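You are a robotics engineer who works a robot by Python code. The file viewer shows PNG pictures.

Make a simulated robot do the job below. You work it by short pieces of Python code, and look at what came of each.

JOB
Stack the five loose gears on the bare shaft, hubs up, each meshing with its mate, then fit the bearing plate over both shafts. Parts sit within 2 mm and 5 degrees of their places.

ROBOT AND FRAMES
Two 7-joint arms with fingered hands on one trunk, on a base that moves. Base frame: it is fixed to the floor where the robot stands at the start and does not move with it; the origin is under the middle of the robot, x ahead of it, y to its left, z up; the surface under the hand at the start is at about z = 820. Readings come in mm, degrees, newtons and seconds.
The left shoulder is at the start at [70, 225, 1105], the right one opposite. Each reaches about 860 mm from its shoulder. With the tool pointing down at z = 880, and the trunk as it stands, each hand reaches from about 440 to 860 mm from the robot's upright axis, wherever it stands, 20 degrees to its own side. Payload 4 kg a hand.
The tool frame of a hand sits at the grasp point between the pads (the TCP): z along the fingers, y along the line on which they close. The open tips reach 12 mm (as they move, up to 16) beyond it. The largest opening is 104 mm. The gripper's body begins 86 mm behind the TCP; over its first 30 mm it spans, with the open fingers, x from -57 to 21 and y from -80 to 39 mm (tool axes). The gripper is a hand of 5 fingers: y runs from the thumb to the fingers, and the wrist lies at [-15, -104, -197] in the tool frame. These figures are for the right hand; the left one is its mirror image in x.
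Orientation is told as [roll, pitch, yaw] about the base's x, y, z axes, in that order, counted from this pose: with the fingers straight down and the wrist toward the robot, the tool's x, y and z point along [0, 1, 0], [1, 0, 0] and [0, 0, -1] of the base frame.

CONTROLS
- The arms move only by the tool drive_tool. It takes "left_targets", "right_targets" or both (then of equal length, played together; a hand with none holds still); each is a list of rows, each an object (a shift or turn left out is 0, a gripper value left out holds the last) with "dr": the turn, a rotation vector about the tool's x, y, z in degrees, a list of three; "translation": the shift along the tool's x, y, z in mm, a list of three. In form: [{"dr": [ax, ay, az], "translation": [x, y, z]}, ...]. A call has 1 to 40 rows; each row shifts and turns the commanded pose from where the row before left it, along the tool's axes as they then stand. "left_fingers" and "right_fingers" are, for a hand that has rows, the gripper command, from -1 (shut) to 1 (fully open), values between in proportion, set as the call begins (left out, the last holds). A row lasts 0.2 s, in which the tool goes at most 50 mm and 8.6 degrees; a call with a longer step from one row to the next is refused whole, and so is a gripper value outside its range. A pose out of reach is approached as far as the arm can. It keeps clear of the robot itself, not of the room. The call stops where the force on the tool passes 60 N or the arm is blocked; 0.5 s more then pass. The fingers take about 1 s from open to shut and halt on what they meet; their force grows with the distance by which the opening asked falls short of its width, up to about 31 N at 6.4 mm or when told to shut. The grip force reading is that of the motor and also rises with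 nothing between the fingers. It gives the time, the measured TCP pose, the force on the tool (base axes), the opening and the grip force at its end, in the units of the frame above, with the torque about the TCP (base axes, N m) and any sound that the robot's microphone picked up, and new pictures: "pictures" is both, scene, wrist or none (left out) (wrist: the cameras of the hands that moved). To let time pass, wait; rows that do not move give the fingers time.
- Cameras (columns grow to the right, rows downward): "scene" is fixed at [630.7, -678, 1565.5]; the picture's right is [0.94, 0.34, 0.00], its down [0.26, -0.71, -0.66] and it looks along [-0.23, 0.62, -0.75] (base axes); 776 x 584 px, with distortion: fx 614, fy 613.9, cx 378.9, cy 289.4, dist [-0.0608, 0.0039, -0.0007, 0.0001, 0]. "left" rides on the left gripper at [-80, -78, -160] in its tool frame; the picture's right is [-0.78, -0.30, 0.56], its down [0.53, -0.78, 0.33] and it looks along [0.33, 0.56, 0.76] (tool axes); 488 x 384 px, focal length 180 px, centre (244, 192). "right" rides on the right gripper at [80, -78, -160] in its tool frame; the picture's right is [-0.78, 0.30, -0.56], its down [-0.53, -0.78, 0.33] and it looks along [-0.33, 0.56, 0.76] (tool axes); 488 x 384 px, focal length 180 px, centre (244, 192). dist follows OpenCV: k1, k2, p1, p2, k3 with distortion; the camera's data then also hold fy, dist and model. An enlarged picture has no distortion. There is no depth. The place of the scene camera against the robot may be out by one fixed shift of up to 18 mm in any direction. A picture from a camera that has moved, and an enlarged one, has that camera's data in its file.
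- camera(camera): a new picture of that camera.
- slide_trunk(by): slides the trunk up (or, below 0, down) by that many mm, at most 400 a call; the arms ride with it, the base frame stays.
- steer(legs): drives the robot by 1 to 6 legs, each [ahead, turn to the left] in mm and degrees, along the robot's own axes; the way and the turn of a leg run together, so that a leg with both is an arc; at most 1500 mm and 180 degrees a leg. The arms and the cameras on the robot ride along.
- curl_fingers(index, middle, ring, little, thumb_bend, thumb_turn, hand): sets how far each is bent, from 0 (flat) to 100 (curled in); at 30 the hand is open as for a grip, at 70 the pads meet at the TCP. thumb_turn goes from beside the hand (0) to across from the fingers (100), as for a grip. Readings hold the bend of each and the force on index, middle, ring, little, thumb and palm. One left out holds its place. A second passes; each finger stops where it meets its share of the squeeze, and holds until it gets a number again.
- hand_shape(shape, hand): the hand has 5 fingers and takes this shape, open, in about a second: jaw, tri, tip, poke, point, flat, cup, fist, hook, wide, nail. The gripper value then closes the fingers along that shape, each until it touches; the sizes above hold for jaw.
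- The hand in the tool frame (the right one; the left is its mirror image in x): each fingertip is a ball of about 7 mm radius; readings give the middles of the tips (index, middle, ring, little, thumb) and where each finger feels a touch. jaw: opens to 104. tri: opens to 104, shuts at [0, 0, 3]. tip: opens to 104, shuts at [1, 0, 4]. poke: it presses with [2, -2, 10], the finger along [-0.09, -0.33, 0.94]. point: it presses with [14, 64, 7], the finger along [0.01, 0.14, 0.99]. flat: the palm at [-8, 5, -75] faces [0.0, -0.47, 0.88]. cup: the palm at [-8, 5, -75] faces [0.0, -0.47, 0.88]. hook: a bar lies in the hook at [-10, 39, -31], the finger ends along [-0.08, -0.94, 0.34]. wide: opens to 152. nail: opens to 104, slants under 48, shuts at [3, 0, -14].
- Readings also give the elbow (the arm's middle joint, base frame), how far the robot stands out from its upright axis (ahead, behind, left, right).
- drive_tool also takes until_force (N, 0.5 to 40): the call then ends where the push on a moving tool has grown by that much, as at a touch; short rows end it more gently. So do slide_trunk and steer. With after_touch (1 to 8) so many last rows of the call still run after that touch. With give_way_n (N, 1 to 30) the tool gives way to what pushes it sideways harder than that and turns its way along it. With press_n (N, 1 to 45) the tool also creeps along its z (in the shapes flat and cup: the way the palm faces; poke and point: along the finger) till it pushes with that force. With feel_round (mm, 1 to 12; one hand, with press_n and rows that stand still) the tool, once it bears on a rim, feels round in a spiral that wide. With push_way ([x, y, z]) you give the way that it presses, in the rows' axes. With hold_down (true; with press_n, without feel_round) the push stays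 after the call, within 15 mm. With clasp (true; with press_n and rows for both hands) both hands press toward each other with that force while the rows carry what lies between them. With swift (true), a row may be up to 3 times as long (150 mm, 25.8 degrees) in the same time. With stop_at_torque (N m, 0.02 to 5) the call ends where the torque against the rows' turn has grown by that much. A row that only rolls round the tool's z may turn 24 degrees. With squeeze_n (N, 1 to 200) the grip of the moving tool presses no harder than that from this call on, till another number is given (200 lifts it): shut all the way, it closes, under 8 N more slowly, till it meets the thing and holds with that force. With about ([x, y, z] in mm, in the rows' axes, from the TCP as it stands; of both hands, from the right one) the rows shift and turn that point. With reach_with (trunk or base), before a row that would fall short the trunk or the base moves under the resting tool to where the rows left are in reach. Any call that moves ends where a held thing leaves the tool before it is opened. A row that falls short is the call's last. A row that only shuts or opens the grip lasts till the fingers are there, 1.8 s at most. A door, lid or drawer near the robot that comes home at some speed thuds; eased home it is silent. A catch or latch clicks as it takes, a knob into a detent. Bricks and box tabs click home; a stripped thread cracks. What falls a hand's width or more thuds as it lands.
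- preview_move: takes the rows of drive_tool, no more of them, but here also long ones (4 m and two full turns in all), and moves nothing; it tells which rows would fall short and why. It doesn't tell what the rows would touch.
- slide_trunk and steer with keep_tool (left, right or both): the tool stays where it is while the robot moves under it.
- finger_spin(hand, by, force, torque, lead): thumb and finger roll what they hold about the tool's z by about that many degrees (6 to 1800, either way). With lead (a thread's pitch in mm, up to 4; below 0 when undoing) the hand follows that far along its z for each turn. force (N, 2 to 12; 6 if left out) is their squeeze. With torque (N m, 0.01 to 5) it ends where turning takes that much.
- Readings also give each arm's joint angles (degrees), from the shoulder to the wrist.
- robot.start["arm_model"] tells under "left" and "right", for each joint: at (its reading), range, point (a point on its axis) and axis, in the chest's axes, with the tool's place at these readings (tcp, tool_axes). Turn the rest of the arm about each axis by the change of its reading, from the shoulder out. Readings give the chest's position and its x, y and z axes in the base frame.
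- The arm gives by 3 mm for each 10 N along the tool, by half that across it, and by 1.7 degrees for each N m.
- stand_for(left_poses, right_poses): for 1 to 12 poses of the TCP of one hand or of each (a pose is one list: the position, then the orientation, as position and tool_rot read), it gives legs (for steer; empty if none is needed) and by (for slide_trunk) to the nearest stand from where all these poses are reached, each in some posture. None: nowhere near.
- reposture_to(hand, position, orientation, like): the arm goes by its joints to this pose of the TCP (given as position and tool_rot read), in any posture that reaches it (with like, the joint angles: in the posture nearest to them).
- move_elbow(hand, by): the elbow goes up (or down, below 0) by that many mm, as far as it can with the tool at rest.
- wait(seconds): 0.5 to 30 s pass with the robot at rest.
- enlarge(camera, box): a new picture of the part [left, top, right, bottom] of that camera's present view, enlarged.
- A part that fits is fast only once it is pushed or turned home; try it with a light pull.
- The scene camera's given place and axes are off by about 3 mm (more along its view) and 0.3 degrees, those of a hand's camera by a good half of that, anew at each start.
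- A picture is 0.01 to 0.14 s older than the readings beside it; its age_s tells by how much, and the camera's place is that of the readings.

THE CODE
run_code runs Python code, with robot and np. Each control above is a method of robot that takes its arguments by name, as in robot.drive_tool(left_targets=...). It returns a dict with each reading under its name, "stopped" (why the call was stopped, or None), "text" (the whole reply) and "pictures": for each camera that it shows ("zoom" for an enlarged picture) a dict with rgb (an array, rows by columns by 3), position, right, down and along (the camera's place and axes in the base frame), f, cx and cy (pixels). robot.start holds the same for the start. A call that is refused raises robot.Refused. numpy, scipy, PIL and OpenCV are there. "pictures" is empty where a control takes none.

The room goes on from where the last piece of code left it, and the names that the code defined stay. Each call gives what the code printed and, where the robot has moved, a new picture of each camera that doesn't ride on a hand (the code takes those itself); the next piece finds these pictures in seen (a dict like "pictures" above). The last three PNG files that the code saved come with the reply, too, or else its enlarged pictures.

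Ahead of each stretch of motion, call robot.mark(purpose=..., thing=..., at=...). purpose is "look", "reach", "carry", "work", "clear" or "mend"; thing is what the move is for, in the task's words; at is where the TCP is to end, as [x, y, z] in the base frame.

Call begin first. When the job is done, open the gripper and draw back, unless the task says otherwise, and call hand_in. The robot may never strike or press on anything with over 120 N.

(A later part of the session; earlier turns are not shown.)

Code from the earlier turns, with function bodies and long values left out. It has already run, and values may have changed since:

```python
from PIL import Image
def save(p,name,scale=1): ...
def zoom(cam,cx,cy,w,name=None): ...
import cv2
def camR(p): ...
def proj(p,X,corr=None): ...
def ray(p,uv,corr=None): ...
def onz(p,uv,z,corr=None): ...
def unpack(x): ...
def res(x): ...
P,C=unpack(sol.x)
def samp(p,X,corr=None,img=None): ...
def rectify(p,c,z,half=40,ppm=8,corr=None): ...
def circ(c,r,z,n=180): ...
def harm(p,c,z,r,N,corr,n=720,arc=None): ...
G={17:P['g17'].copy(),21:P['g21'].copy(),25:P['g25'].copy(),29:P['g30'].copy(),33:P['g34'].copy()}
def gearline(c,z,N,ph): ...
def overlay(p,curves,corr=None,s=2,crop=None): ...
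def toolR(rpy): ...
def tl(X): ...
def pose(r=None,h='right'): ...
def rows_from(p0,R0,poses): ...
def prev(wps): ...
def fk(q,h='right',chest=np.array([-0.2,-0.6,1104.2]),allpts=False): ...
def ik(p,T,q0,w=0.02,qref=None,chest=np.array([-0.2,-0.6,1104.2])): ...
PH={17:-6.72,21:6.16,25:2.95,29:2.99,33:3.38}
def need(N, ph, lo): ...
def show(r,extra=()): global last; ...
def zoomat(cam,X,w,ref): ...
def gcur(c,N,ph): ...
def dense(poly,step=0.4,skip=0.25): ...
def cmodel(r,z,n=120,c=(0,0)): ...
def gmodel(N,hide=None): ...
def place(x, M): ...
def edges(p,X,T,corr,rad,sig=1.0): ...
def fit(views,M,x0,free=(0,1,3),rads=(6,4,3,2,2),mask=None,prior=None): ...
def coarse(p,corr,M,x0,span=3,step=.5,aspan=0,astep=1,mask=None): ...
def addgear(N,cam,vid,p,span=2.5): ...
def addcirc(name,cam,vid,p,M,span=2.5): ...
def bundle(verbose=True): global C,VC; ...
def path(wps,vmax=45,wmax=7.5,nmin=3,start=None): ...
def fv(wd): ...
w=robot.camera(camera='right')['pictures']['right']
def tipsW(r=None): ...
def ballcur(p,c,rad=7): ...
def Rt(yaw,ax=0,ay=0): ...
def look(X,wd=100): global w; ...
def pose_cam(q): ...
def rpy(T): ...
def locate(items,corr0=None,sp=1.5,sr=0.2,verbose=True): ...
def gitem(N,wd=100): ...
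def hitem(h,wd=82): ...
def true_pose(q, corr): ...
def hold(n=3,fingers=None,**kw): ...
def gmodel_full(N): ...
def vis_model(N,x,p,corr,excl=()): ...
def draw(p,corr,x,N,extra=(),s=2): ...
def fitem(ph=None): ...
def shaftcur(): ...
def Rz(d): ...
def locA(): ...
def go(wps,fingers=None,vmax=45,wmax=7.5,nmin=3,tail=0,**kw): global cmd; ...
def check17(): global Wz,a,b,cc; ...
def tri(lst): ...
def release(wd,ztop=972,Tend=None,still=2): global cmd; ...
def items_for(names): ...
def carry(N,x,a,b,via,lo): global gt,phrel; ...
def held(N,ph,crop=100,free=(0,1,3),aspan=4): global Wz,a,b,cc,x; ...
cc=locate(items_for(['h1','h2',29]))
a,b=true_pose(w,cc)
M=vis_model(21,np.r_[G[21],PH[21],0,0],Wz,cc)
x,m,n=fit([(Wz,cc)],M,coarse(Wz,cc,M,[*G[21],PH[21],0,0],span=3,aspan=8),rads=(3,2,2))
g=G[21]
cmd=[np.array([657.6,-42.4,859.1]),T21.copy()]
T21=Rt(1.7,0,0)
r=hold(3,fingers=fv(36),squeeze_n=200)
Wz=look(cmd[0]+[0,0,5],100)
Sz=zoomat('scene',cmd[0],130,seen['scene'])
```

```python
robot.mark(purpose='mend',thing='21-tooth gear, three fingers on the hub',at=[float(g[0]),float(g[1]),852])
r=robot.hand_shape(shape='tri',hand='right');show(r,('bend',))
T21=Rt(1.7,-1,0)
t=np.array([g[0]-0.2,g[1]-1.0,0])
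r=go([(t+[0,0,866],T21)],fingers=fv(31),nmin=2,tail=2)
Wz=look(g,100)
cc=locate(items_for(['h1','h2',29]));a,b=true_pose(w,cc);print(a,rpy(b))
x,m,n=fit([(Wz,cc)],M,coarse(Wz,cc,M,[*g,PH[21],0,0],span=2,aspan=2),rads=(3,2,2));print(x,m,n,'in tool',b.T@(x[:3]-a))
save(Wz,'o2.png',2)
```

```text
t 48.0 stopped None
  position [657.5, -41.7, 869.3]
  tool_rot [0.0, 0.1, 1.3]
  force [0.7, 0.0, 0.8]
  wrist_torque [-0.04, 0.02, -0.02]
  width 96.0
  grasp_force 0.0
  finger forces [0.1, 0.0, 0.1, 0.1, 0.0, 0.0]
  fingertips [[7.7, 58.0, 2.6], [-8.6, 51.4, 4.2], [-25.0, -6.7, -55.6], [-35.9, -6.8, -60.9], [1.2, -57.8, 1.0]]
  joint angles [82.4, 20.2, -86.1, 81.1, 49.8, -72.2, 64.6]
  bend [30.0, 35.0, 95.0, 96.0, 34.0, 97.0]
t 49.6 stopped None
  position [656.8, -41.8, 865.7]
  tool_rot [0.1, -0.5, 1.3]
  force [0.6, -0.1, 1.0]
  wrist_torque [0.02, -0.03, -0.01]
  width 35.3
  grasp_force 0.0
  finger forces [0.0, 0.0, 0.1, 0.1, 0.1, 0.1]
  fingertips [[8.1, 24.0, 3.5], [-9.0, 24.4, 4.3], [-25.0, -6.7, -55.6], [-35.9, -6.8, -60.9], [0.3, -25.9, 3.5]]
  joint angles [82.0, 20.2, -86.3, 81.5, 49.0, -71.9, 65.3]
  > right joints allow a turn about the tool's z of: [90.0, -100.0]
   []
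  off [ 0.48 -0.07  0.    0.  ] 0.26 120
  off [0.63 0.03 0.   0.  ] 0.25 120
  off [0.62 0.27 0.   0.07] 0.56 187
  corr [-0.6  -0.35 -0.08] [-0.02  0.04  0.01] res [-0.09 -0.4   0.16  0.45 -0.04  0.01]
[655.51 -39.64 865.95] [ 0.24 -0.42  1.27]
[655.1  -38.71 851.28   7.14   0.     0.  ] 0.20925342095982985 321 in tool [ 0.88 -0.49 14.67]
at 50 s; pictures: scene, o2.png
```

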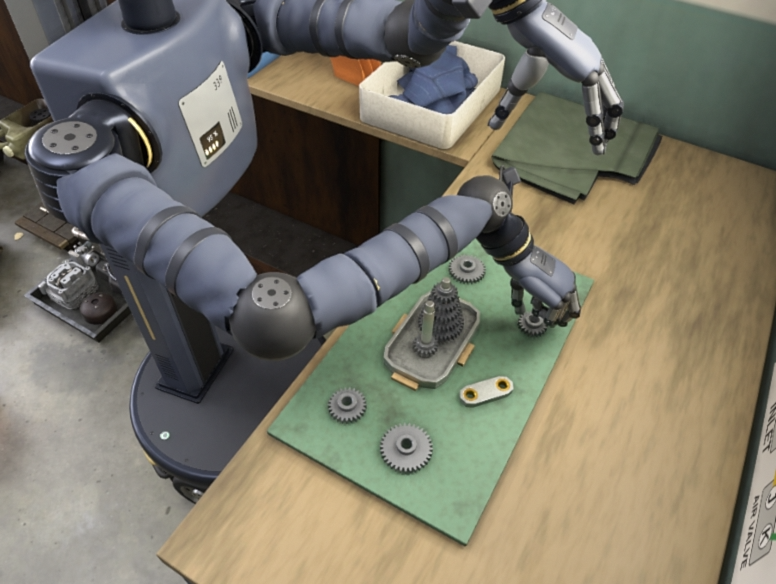

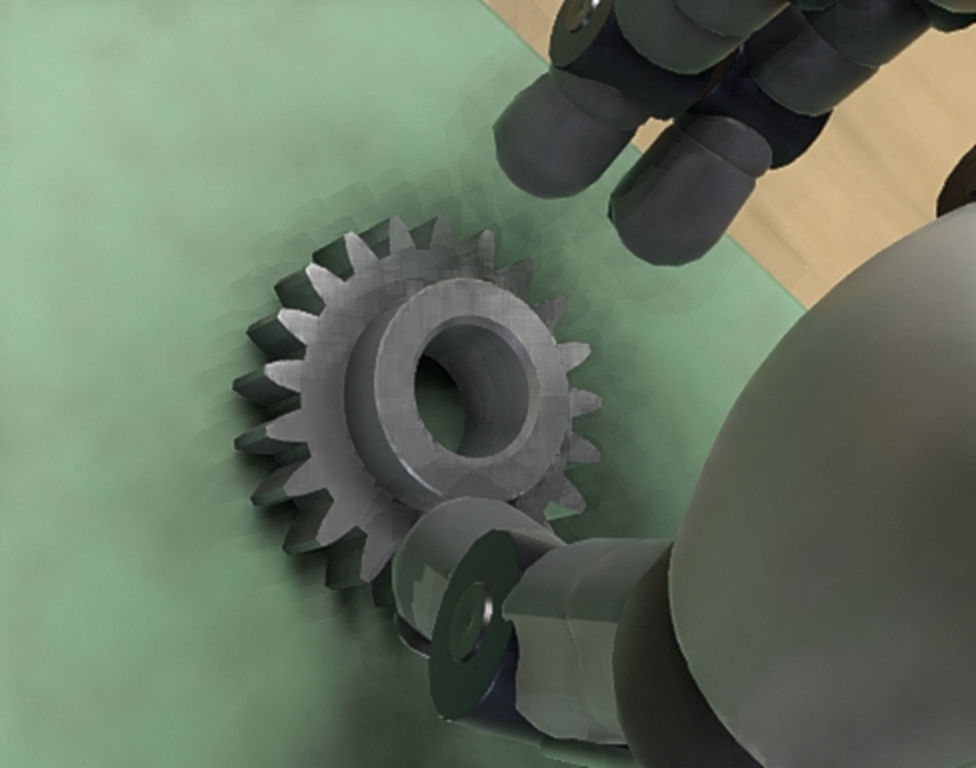

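```python
t=cmd[0]+[-1.0,0.3,0]
r=go([(np.r_[t[:2],860],T21),(np.r_[t[:2],848],T21)],fingers=fv(26),vmax=3,until_force=3)
r=hold(5,fingers=-1,squeeze_n=9,press_n=4);print([l for l in r['text'].split('\n') if 'touch' in l])
Wz=look(g,100);save(Wz,'o2.png',2)
cc=locate(items_for(['h1','h2',29]));a,b=true_pose(w,cc);print(a,rpy(b))
x,m,n=fit([(Wz,cc)],M,coarse(Wz,cc,M,[*g,PH[21],0,0],span=2,aspan=4),rads=(3,2,2));print(x,m,n,'in tool',b.T@(x[:3]-a))
```

```text
t 51.8 stopped stopped in row 8 (right hand): the force on the tool changed by as much as was asked; the commanded pose now lies on the row's line, as far along as the tool got
  position [654.7, -41.6, 852.2]
  tool_rot [0.1, -0.6, 1.3]
  force [-0.5, -0.5, 2.6]
  wrist_torque [0.01, -0.02, 0.0]
  width 24.1
  grasp_force 0.0
  finger forces [0.9, 1.0, 0.0, 0.0, 0.0, 0.0]
  fingertips [[9.0, 20.5, 4.4], [-8.9, 19.7, 4.7], [-25.0, -6.7, -55.6], [-35.4, -8.4, -61.8], [-0.5, -21.0, 3.2]]
  joint angles [80.7, 20.3, -86.6, 81.7, 47.5, -71.1, 66.1]
  > right joints allow a turn about the tool's z of: [90.0, -100.0]
  > stopped in row 8 (right hand): the force on the tool changed by as much as was asked; the commanded pose now lies on the row's line, as far along as the tool got
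   ['right_touch: [[9.4, 21.3, 11.8], [-9.5, 18.1, 12.1], -, -, -]']
  !! stopped, cmd [654.5  -40.09 852.2 ]
t 53.5 stopped None
  position [654.6, -40.0, 852.9]
  tool_rot [0.2, -0.5, 1.4]
  force [0.2, 0.8, 3.7]
  wrist_torque [0.02, 0.0, 0.0]
  width 18.4
  grasp_force 9.5
  finger forces [5.8, 4.8, 0.1, 0.1, 10.4, 0.0]
  fingertips [[8.6, 15.0, 4.3], [-9.0, 14.9, 4.6], [-25.5, -5.9, -63.3], [-35.6, -6.9, -67.9], [-2.0, -18.4, 2.6]]
  joint angles [80.6, 20.2, -86.5, 81.5, 47.6, -71.0, 65.9]
  > right joints allow a turn about the tool's z of: [90.0, -100.0]
['right_touch: [[4.6, 11.7, 5.9], [-7.5, 10.6, 3.1], -, -, [-0.4, -14.1, 5.9]]']
  off [ 0.44 -0.88  0.    0.  ] 0.26 120
  off [ 0.66 -0.58  0.    0.  ] 0.25 120
  off [ 0.22 -0.14  0.    0.06] 0.68 160
  corr [-0.39 -0.09 -0.27] [-0.03  0.02 -0.07] res [-0.15 -0.61  0.28  0.75 -0.07 -0.04]
[653.36 -38.72 852.77] [ 0.28 -0.46  1.37]
[655.08 -38.79 851.28   6.95   0.     0.  ] 0.242598688661639 253 in tool [-0.11  1.7   1.5 ]
at 54 s; pictures: scene, o2.png
```

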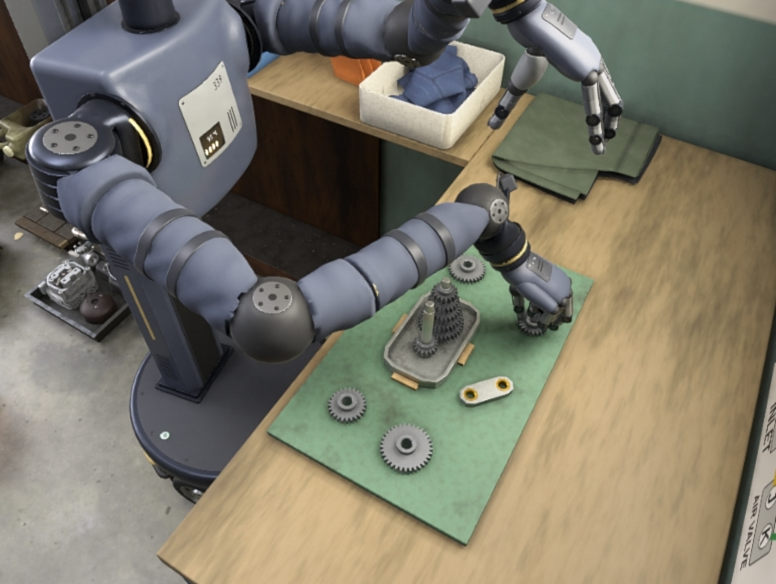

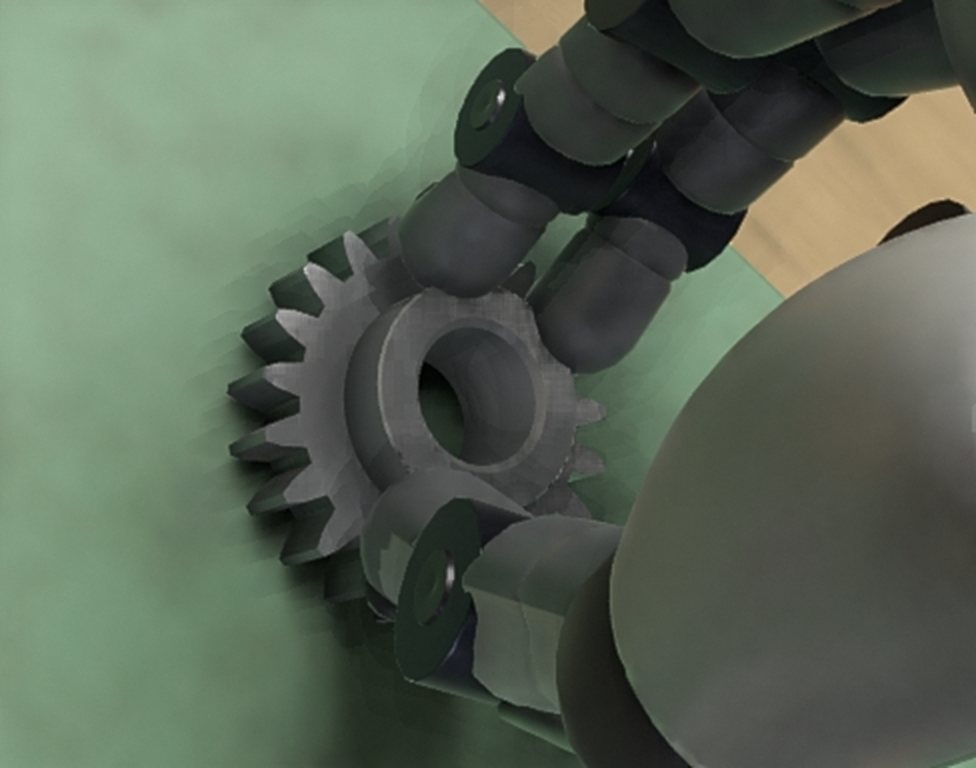

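```python
cmd=[np.array([654.5,-40.1,851.5]),T21.copy()]
gt=b.T@(x[:3]-a)
robot.mark(purpose='carry',thing='21-tooth gear to the bare shaft',at=[514,-147,883])
r=go([(cmd[0]+[0,0,14],T21)],vmax=3.5)
x,x6=held(21,6.95)
```

```text
t 55.0 stopped stopped in row 5 (right hand): the held thing left the tool; the commanded pose is now the measured one
  position [655.5, -41.1, 862.1]
  tool_rot [0.4, -0.8, 1.4]
  force [-1.1, -0.4, 0.0]
  wrist_torque [0.06, 0.0, 0.0]
  width 3.9
  grasp_force 0.1
  finger forces [0.1, 0.0, 0.0, 0.0, 0.0, 0.0]
  fingertips [[8.8, 8.1, 4.2], [-8.1, 9.0, 3.8], [-24.3, -6.5, -56.3], [-36.3, -8.4, -61.5], [-0.2, -10.2, 3.3]]
  joint angles [81.2, 20.6, -85.9, 82.2, 47.9, -71.8, 65.7]
  > right joints allow a turn about the tool's z of: [90.0, -100.0]
  > stopped in row 5 (right hand): the held thing left the tool; the commanded pose is now the measured one
   []
  !! stopped, cmd [654.5 -40.1 862.1]
  off [ 1.22 -1.06  0.    0.17] 0.54 171
  off [ 1.21 -0.73  0.    0.  ] 0.27 120
  off [ 1.25 -0.68  0.    0.  ] 0.25 120
  corr [-1.01  0.85  0.44] [ 0.03  0.04 -0.05] res [-0.09 -0.04 -0.01 -0.43  0.13  0.54]
hand [653.89 -40.2  862.06] [ 0.45 -0.7   1.29] cmd [654.5 -40.1 862.1] [-0.  -1.   1.7]
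gear [653.31 -38.13 860.58   6.09   0.     0.  ] 0.36 132 in tool [ 2.07 -0.55  1.49] to A [-138.95 -107.07] turn 5.385984538451266
6dof [653.24 -38.03 860.46   6.27  -0.62   0.12] 0.39 130 in tool [ 2.17 -0.61  1.61]
at 55 s; pictures: scene, o2.png, o1.png
```

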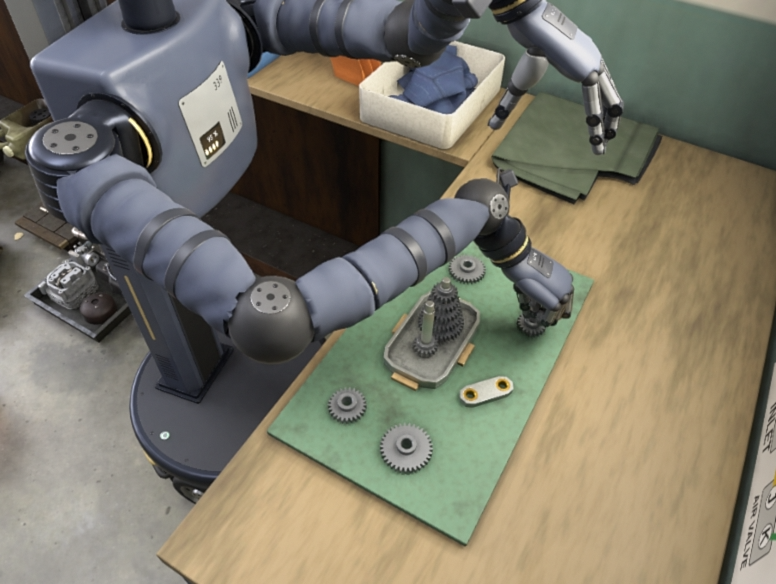

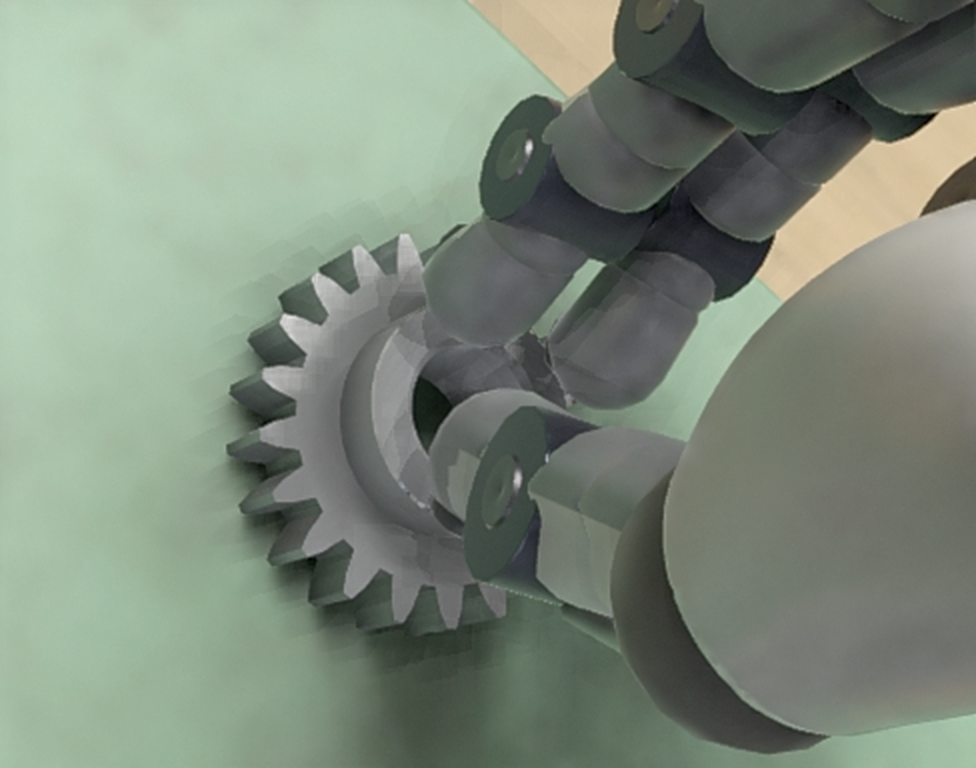

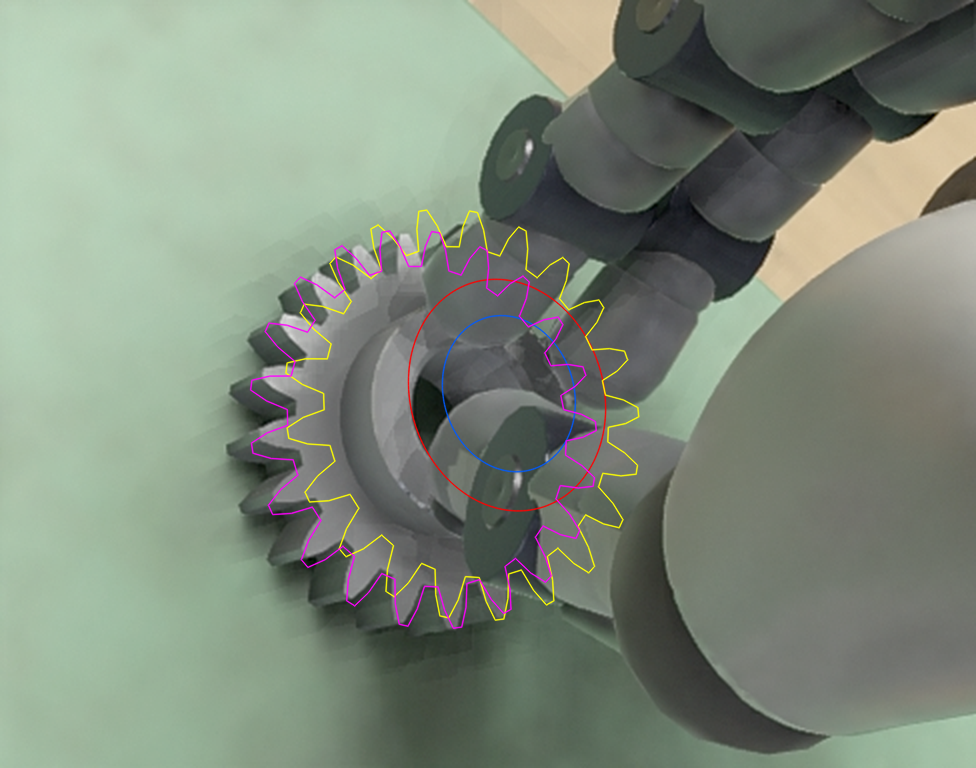

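```python
import os,glob
fs=sorted(glob.glob('*.png'));print(len(fs),fs[:200])
im=Image.open([f for f in fs if 'zoom' in f][-1]);print(im.info)
print(os.listdir('.')[:10])
```

```text
23 ['a.png', 'b.png', 'c.png', 'l.png', 'l0.png', 'l_box.png', 'l_g28.png', 'l_g35.png', 'l_plate.png', 'o1.png', 'o2.png', 'o3.png', 'r0.png', 'r_g35.png', 'r_plate.png', 'rect.png', 's.png', 's_box.png', 's_g16.png', 's_g28.png', 's_g35.png', 's_plate.png', 'w.png']
Traceback (most recent call last):
  File "code51", line 4, in <module>
    im=Image.open([f for f in fs if 'zoom' in f][-1]);print(im.info)
                  ~~~~~~~~~~~~~~~~~~~~~~~~~~~~~~^^^^
IndexError: list index out of range
at 55 s; pictures: none, as the robot has not moved
```

```python
M=vis_model(21,np.r_[G[21],PH[21],0,0],Wz,cc)
x,m,n=fit([(Wz,cc)],M,coarse(Wz,cc,M,[655.1,-38.8,851.28,7,0,0],span=2,aspan=3),rads=(3,2,2));print(x,m,n,need(21,x[3],-20))
G[21]=x[:3].copy();PH[21]=x[3];g=G[21]
robot.mark(purpose='mend',thing='21-tooth gear, deeper grip on the rim',at=[float(g[0]+10),float(g[1]),843])
r=robot.curl_fingers(index=59,middle=59,thumb_bend=42,hand='right');show(r,('bend','shape'))
Wz=look(g,100);save(Wz,'o2.png',2)
Sz=zoomat('scene',cmd[0],130,seen['scene']);save(Sz,'o1.png',1.5)
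```

```text
[653.74 -39.17 851.28   2.13   0.     0.  ] 0.2426350517816222 247 -7.805122741554303
t 56.3 stopped None
  position [655.4, -41.1, 862.0]
  tool_rot [0.4, -0.8, 1.3]
  force [1.0, 0.3, -0.1]
  wrist_torque [0.0, -0.02, -0.02]
  width 40.0
  grasp_force 0.1
  finger forces [0.1, 0.0, 0.1, 0.0, 0.0, 0.1]
  fingertips [[5.9, 14.9, 4.7], [-11.6, 16.9, 3.0], [-25.4, -6.9, -54.9], [-36.3, -8.4, -61.5], [-3.4, -39.2, 4.4]]
  joint angles [81.2, 20.6, -85.9, 82.2, 47.9, -71.8, 65.7]
  bend [63.0, 63.0, 95.0, 96.0, 44.0, 100.0]
  shape fingers
at 56 s; pictures: scene, o2.png, o1.png
```

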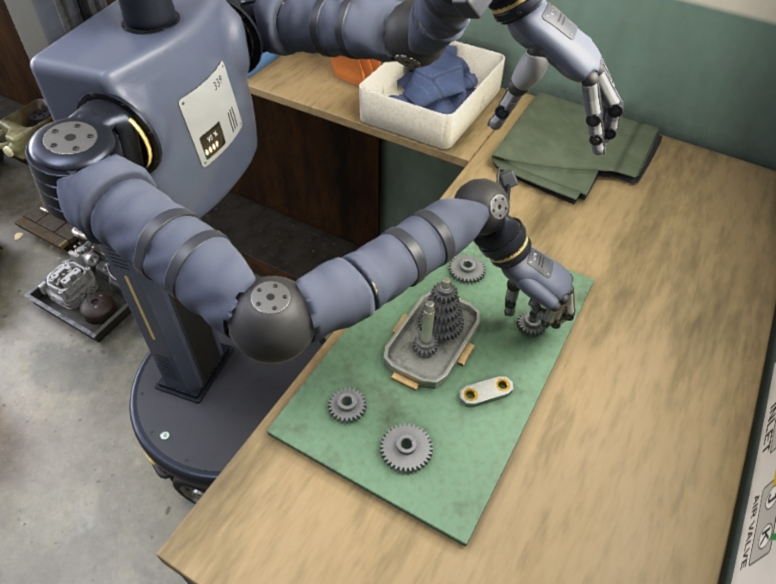

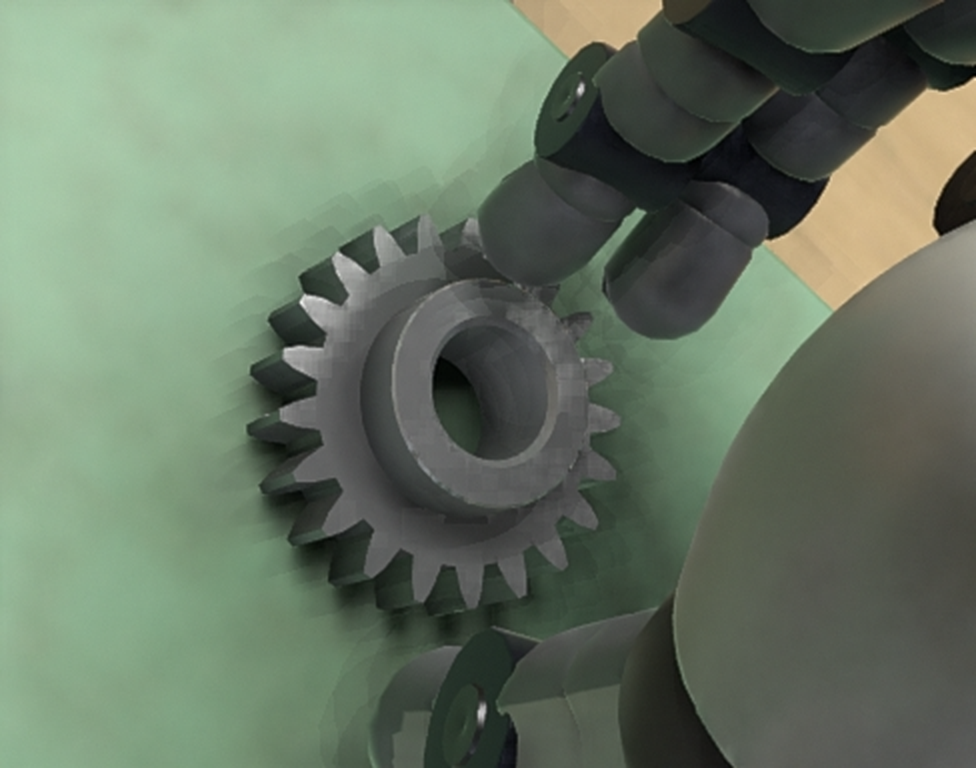

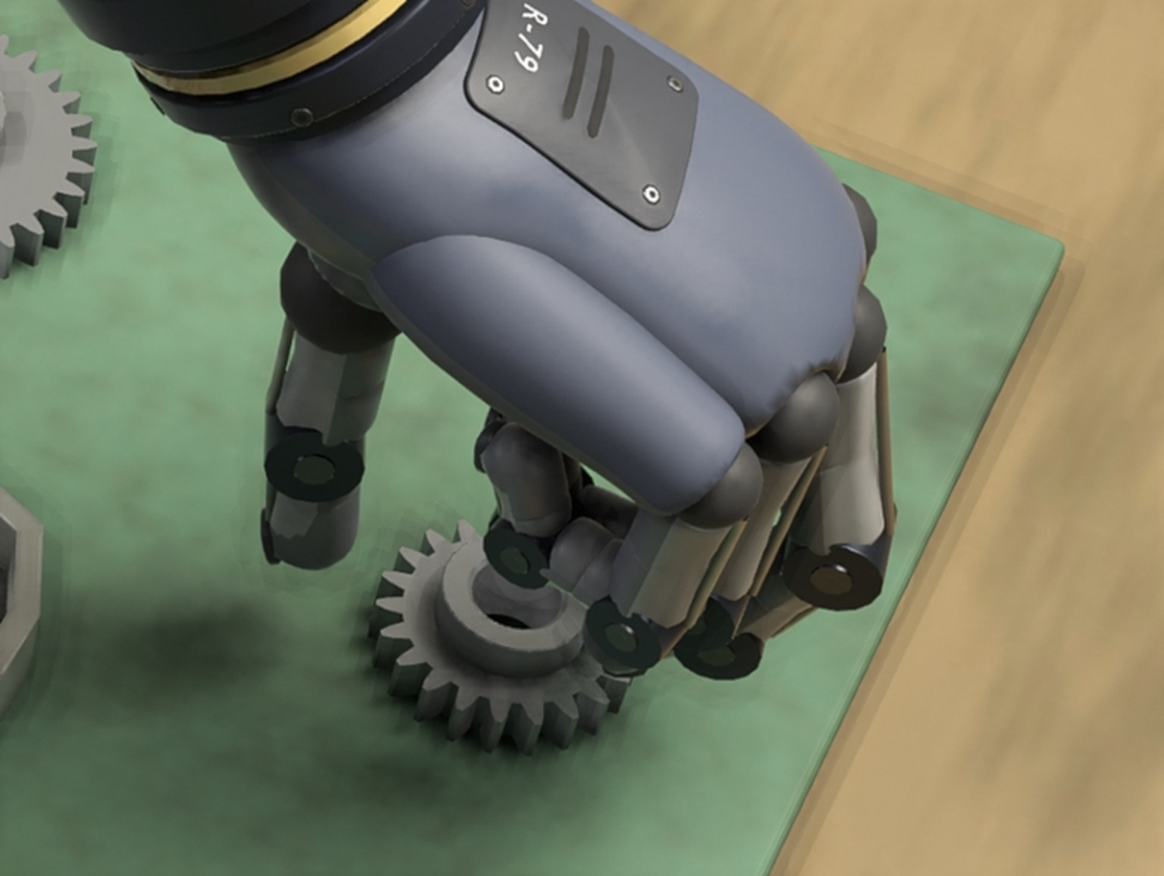

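```python
def tips_now():
    pv=robot.preview_move(right_targets=[{'translation':[0,0,0]}])
    tb=np.array(pv['right fingertips at the last pose, as now bent (base frame)']);a,b=pose_cam(robot.camera(camera='right')['pictures']['right'])
    return (tb-a)@b
print(tips_now())
a,b=pose_cam(w)
g1=np.arange(-70,60,0.125);g2=np.arange(-70,30,0.125)
X=np.stack([np.full((len(g2),len(g1)),-3.4),g1[None,:]+0*g2[:,None],g2[:,None]+0*g1[None,:]],-1).reshape(-1,3)
im=samp(Sz,a+X@b.T,C['s']).reshape(len(g2),len(g1),3).astype(np.uint8).copy()
for y in range(-70,60,10): cv2.line(im,(int((y+70)*8),0),(int((y+70)*8),im.shape[0]),(255,0,0) if y==0 else (255,255,0),1)
for z in range(-70,30,10): cv2.line(im,(0,int((z+70)*8)),(im.shape[1],int((z+70)*8)),(255,0,0) if z==0 else (255,255,0),1)
save(im,'o2.png');d=a-Sz['position'];print(b.T@d/np.linalg.norm(d))
```

```text
[[  5.76  15.13   4.98]
 [-11.27  16.76   2.88]
 [-25.3   -6.84 -55.52]
 [-36.23  -8.01 -62.61]
 [ -3.94 -40.09   3.21]]
[0.66 0.03 0.75]
at 56 s; pictures: scene, o2.png
```

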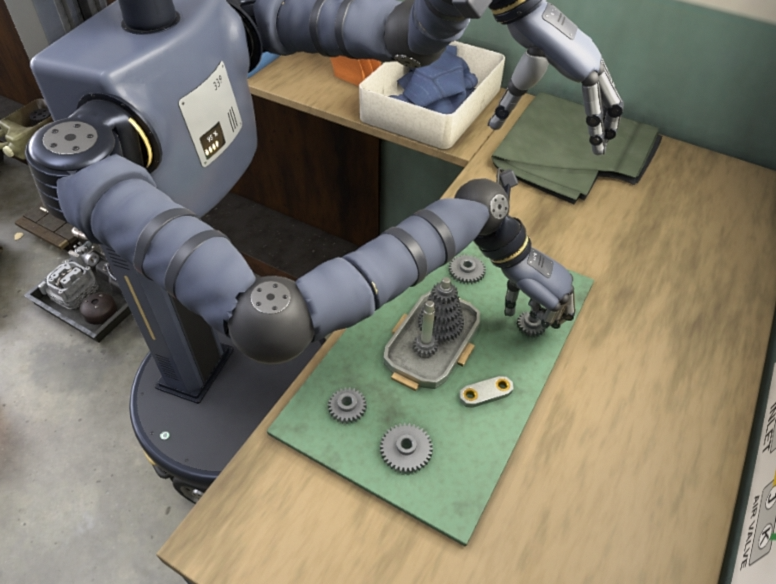

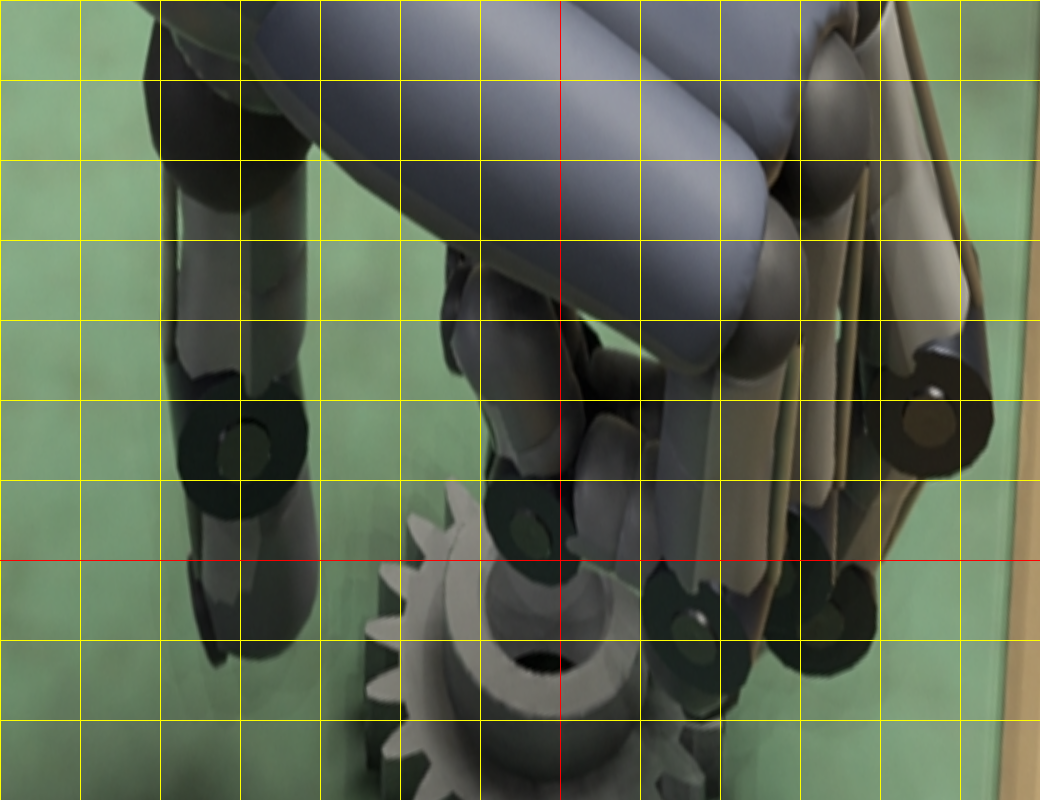

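```python
r=robot.curl_fingers(index=53,middle=54,hand='right');show(r,('bend','shape'))
Wz=look(g,100)
cc=locate(items_for(['h1','h2',29]));a,b=true_pose(w,cc);print(a,rpy(b))
x,m,n=fit([(Wz,cc)],M,coarse(Wz,cc,M,[*g,PH[21],0,0],span=2,aspan=2),rads=(3,2,2));print(x,m,n,'in tool',b.T@(x[:3]-a))
T21=Rt(1.7,-1,0.5)
d=x[:3]-T21@np.array([-2.4,-6.2,-7.5])-a;print(d)
t=cmd[0]+d
r=go([(np.r_[t[:2],858],T21),(np.r_[t[:2],840],T21)],vmax=3.5,until_force=4,squeeze_n=20)
Wz=look(g,100);save(Wz,'o2.png',2)
cc=locate(items_for(['h1','h2',29]));a,b=true_pose(w,cc);print(a,rpy(b))
x,m,n=fit([(Wz,cc)],M,coarse(Wz,cc,M,[*g,PH[21],0,0],span=2,aspan=2),rads=(3,2,2));print(x,m,n,'in tool',b.T@(x[:3]-a))
```

```text
t 57.6 stopped None
  position [655.4, -41.1, 862.0]
  tool_rot [0.4, -0.8, 1.3]
  force [0.9, 0.1, -0.5]
  wrist_torque [-0.03, 0.0, -0.02]
  width 55.8
  grasp_force 0.0
  finger forces [0.0, 0.0, 0.0, 0.0, 0.0, 0.0]
  fingertips [[6.9, 25.7, 5.3], [-11.3, 28.0, 4.7], [-25.4, -6.9, -54.9], [-36.3, -8.4, -61.5], [-4.2, -44.7, 3.5]]
  joint angles [81.2, 20.6, -85.9, 82.2, 47.9, -71.8, 65.7]
  bend [55.0, 54.0, 95.0, 96.0, 42.0, 100.0]
  shape fingers
  off [ 1.18 -0.87  0.    0.  ] 0.26 120
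  off [ 1.23 -0.76  0.    0.  ] 0.25 120
  off [ 1.15 -1.09  0.    0.16] 0.51 171
  corr [-0.98  0.84  0.39] [ 0.02  0.04 -0.06] res [-0.06 -0.47  0.18  0.59 -0.1  -0.05]
[653.83 -40.21 862.02] [ 0.46 -0.71  1.28]
[653.73 -39.17 851.28   2.05   0.     0.  ] 0.2328710761632104 366 in tool [ 0.95 -0.21 10.75]
[  6.15   3.68 -18.11]
t 60.3 stopped stopped in row 10 (right hand): the force on the tool changed by as much as was asked; the commanded pose now lies on the row's line, as far along as the tool got
  position [661.8, -37.2, 844.2]
  tool_rot [0.7, -0.7, 1.3]
  force [0.6, 0.0, -0.6]
  wrist_torque [0.0, 0.0, -0.01]
  width 58.6
  grasp_force 0.3
  finger forces [0.2, 0.2, 0.0, 0.1, 0.0, 0.0]
  fingertips [[6.0, 29.6, 4.5], [-11.8, 28.2, 3.5], [-25.4, -6.9, -54.9], [-36.3, -8.4, -61.5], [-2.7, -43.9, 2.5]]
  joint angles [79.3, 19.3, -86.0, 79.4, 46.7, -69.6, 65.4]
  > right joints allow a turn about the tool's z of: [80.0, -100.0]
  > stopped in row 10 (right hand): the force on the tool changed by as much as was asked; the commanded pose now lies on the row's line, as far along as the tool got
   []
  !! stopped, cmd [660.65 -36.42 844.2 ]
  off [0.77 0.75 0.   0.  ] 0.25 120
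  off [0.53 0.58 0.   0.  ] 0.22 120
  corr [-0.51  0.43  0.6 ] [ 0.06 -0.03 -0.01] res [ 0.02  0.21 -0.03 -0.23]
[660.23 -36.42 842.97] [ 0.78 -0.62  1.27]
[653.39 -39.5  851.28   2.19   0.     0.  ] 0.23844519494162864 345 in tool [-2.81 -6.82 -8.43]
at 60 s; pictures: scene, o2.png
```

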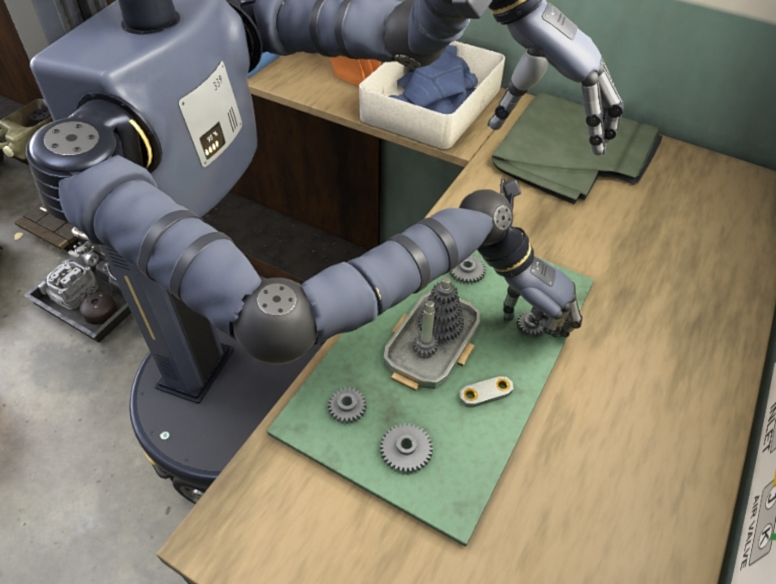

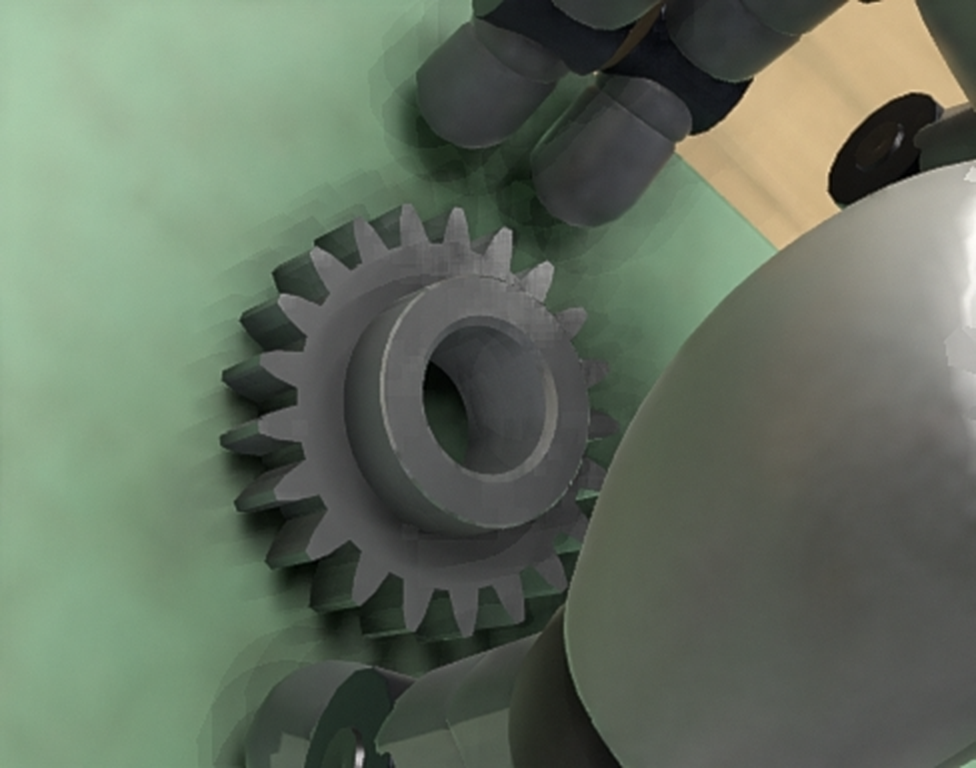

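```python
def touches(r): print('   ',[l for l in r['text'].split('\n') if 'touch' in l],r['right_bend'])
r=hold(3,press_n=4);touches(r)
r=robot.curl_fingers(index=74,middle=74,thumb_bend=47,hand='right');show(r);touches(r)
Wz=look(g,100);save(Wz,'o2.png',2)
cc=locate(items_for(['h1','h2',29]));a,b=true_pose(w,cc);print(a,rpy(b))
x,m,n=fit([(Wz,cc)],M,coarse(Wz,cc,M,[*g,PH[21],0,0],span=4,aspan=5),rads=(3,2,2));print(x,m,n,'in tool',b.T@(x[:3]-a))
print(tips_now())
```

```text
t 61.4 stopped None
  position [662.1, -36.7, 844.4]
  tool_rot [0.8, -0.9, 1.4]
  force [0.3, 1.7, 4.3]
  wrist_torque [-0.01, -0.06, 0.0]
  width 59.6
  grasp_force 2.0
  finger forces [0.0, 3.5, 0.1, 0.1, 0.5, 0.0]
  fingertips [[6.3, 31.4, 3.6], [-11.6, 27.8, 4.3], [-25.4, -6.9, -54.9], [-36.3, -8.4, -61.5], [-3.5, -44.4, 2.5]]
  joint angles [79.3, 19.3, -86.0, 79.4, 46.4, -69.5, 65.5]
  > right joints allow a turn about the tool's z of: [80.0, -100.0]
    ['right_touch: [-, [-11.5, 25.8, 11.8], -, -, [-1.4, -49.8, 10.3]]'] [52.0, 54.0, 95.0, 96.0, 42.0, 100.0]
t 62.6 stopped None
  position [662.8, -35.8, 845.6]
  tool_rot [0.9, -1.3, 1.4]
  force [3.4, 0.5, 6.1]
  wrist_torque [-0.06, -0.14, 0.02]
  width 38.8
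  grasp_force 7.0
  finger forces [5.0, 5.1, 0.0, 0.1, 3.1, 0.0]
  fingertips [[7.7, 15.4, 4.4], [-11.8, 25.0, 6.3], [-25.4, -6.9, -54.9], [-36.3, -8.4, -61.5], [-2.4, -37.1, 1.9]]
  joint angles [79.3, 19.3, -85.9, 79.5, 46.2, -69.4, 65.6]
    ['right_touch: [[6.3, 11.0, 5.2], [-11.2, 23.8, 13.6], -, -, [-2.1, -31.8, 4.2]]'] [64.0, 55.0, 95.0, 96.0, 54.0, 100.0]
  off [1.51 0.38 0.   0.  ] 0.26 120
  off [1.37 0.36 0.   0.  ] 0.24 120
  corr [-1.02  0.09  0.26] [ 0.09 -0.02 -0.05] res [-0.05  0.14  0.04 -0.1 ]
[661.83 -36.03 844.42] [ 0.83 -1.1   1.26]
[654.06 -39.32 851.28   0.93   0.     0.  ] 0.2762301592064219 311 in tool [-3.02 -7.71 -7.06]
[[  6.54  12.91   7.57]
 [-12.74  23.42   9.5 ]
 [-26.06  -8.7  -52.36]
 [-36.94  -9.83 -58.54]
 [ -4.22 -38.32   5.39]]
at 63 s; pictures: scene, o2.png
```

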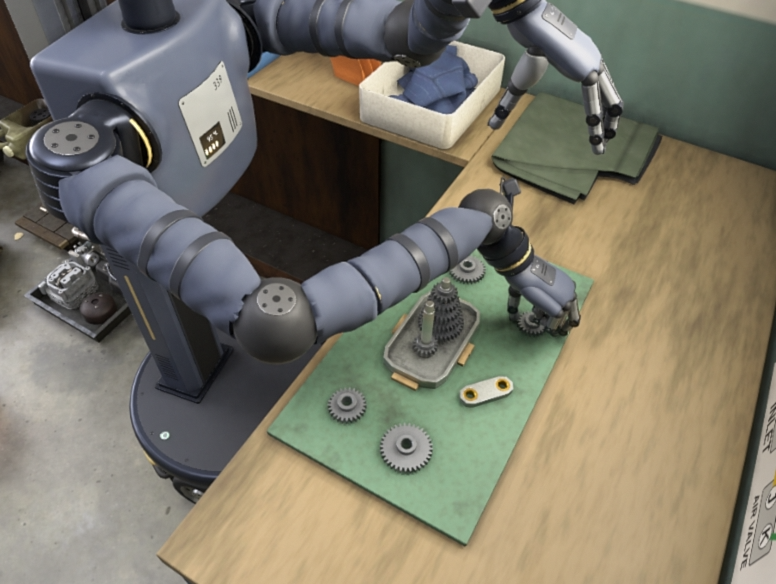

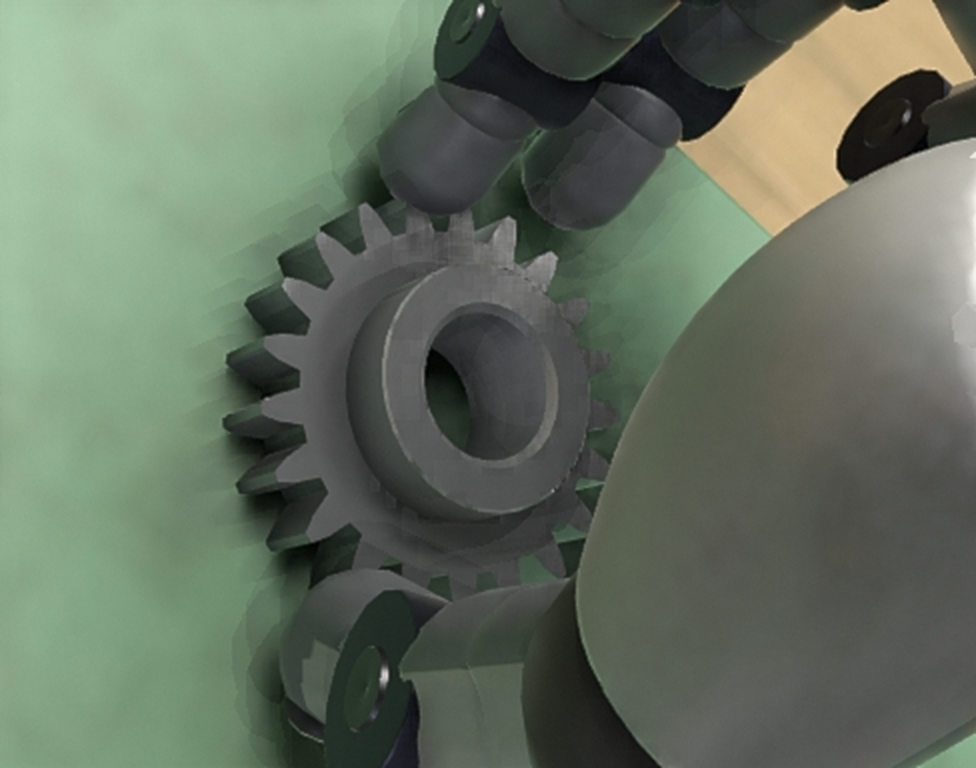

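```python
cmd=[np.array([660.65,-36.42,841.6]),T21.copy()]
r=go([(cmd[0]+[0,0,2.0],T21)],nmin=1)
r=robot.curl_fingers(index=74,middle=74,hand='right');show(r);touches(r)
Wz=look(g,100);save(Wz,'o2.png',2)
cc=locate(items_for(['h1','h2',29]));a,b=true_pose(w,cc);print(a,rpy(b))
x,m,n=fit([(Wz,cc)],M,coarse(Wz,cc,M,[*g,PH[21],0,0],span=4,aspan=5),rads=(3,2,2));print(x,m,n,'in tool',b.T@(x[:3]-a))
Sz=zoomat('scene',cmd[0],130,seen['scene']);save(Sz,'o1.png',1.5)
```

```text
t 63.3 stopped None
  position [662.7, -35.9, 845.9]
  tool_rot [0.7, -1.1, 1.4]
  force [2.4, 1.2, 4.5]
  wrist_torque [0.04, -0.08, -0.01]
  width 38.4
  grasp_force 5.5
  finger forces [4.6, 3.4, 0.0, 0.0, 3.0, 0.1]
  fingertips [[7.2, 14.6, 4.0], [-12.1, 23.5, 6.3], [-25.4, -6.9, -54.9], [-36.3, -8.4, -61.5], [-2.4, -37.1, 1.9]]
  joint angles [79.4, 19.2, -85.9, 79.3, 46.4, -69.6, 65.3]
  > right joints allow a turn about the tool's z of: [80.0, -100.0]
   ['right_touch: [[6.5, 10.4, 5.3], [-10.8, 23.3, 14.9], -, -, [-2.2, -32.2, 4.2]]']
t 64.2 stopped None
  position [663.3, -37.3, 845.0]
  tool_rot [0.8, -0.7, 1.3]
  force [2.9, 0.2, 3.5]
  wrist_torque [-0.01, 0.08, 0.01]
  width 38.2
  grasp_force 8.3
  finger forces [5.7, 4.0, 0.0, 0.0, 7.3, 0.0]
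  fingertips [[7.6, 12.0, 3.6], [-11.5, 15.7, 4.5], [-25.4, -6.9, -54.9], [-36.3, -8.4, -61.5], [-3.0, -40.6, 2.3]]
  joint angles [79.4, 19.2, -85.8, 79.2, 46.6, -69.7, 65.2]
    ['right_touch: [[5.2, 8.3, 4.2], [-11.2, 9.2, 4.4], -, -, [-3.2, -35.3, 3.6]]'] [67.0, 64.0, 95.0, 96.0, 53.0, 100.0]
  off [ 0.3 -0.1  0.   0. ] 0.25 120
  off [0.45 0.03 0.   0.  ] 0.25 120
  corr [-0.25 -0.64 -0.42] [-0.    0.01 -0.01] res [-0.05 -0.18  0.06  0.23]
[661.96 -36.03 844.49] [ 0.78 -0.72  1.26]
[651.29 -39.99 851.28  -0.41   0.     0.  ] 0.1954722898354975 273 in tool [ -3.63 -10.67  -6.97]
at 64 s; pictures: scene, o2.png, o1.png
```

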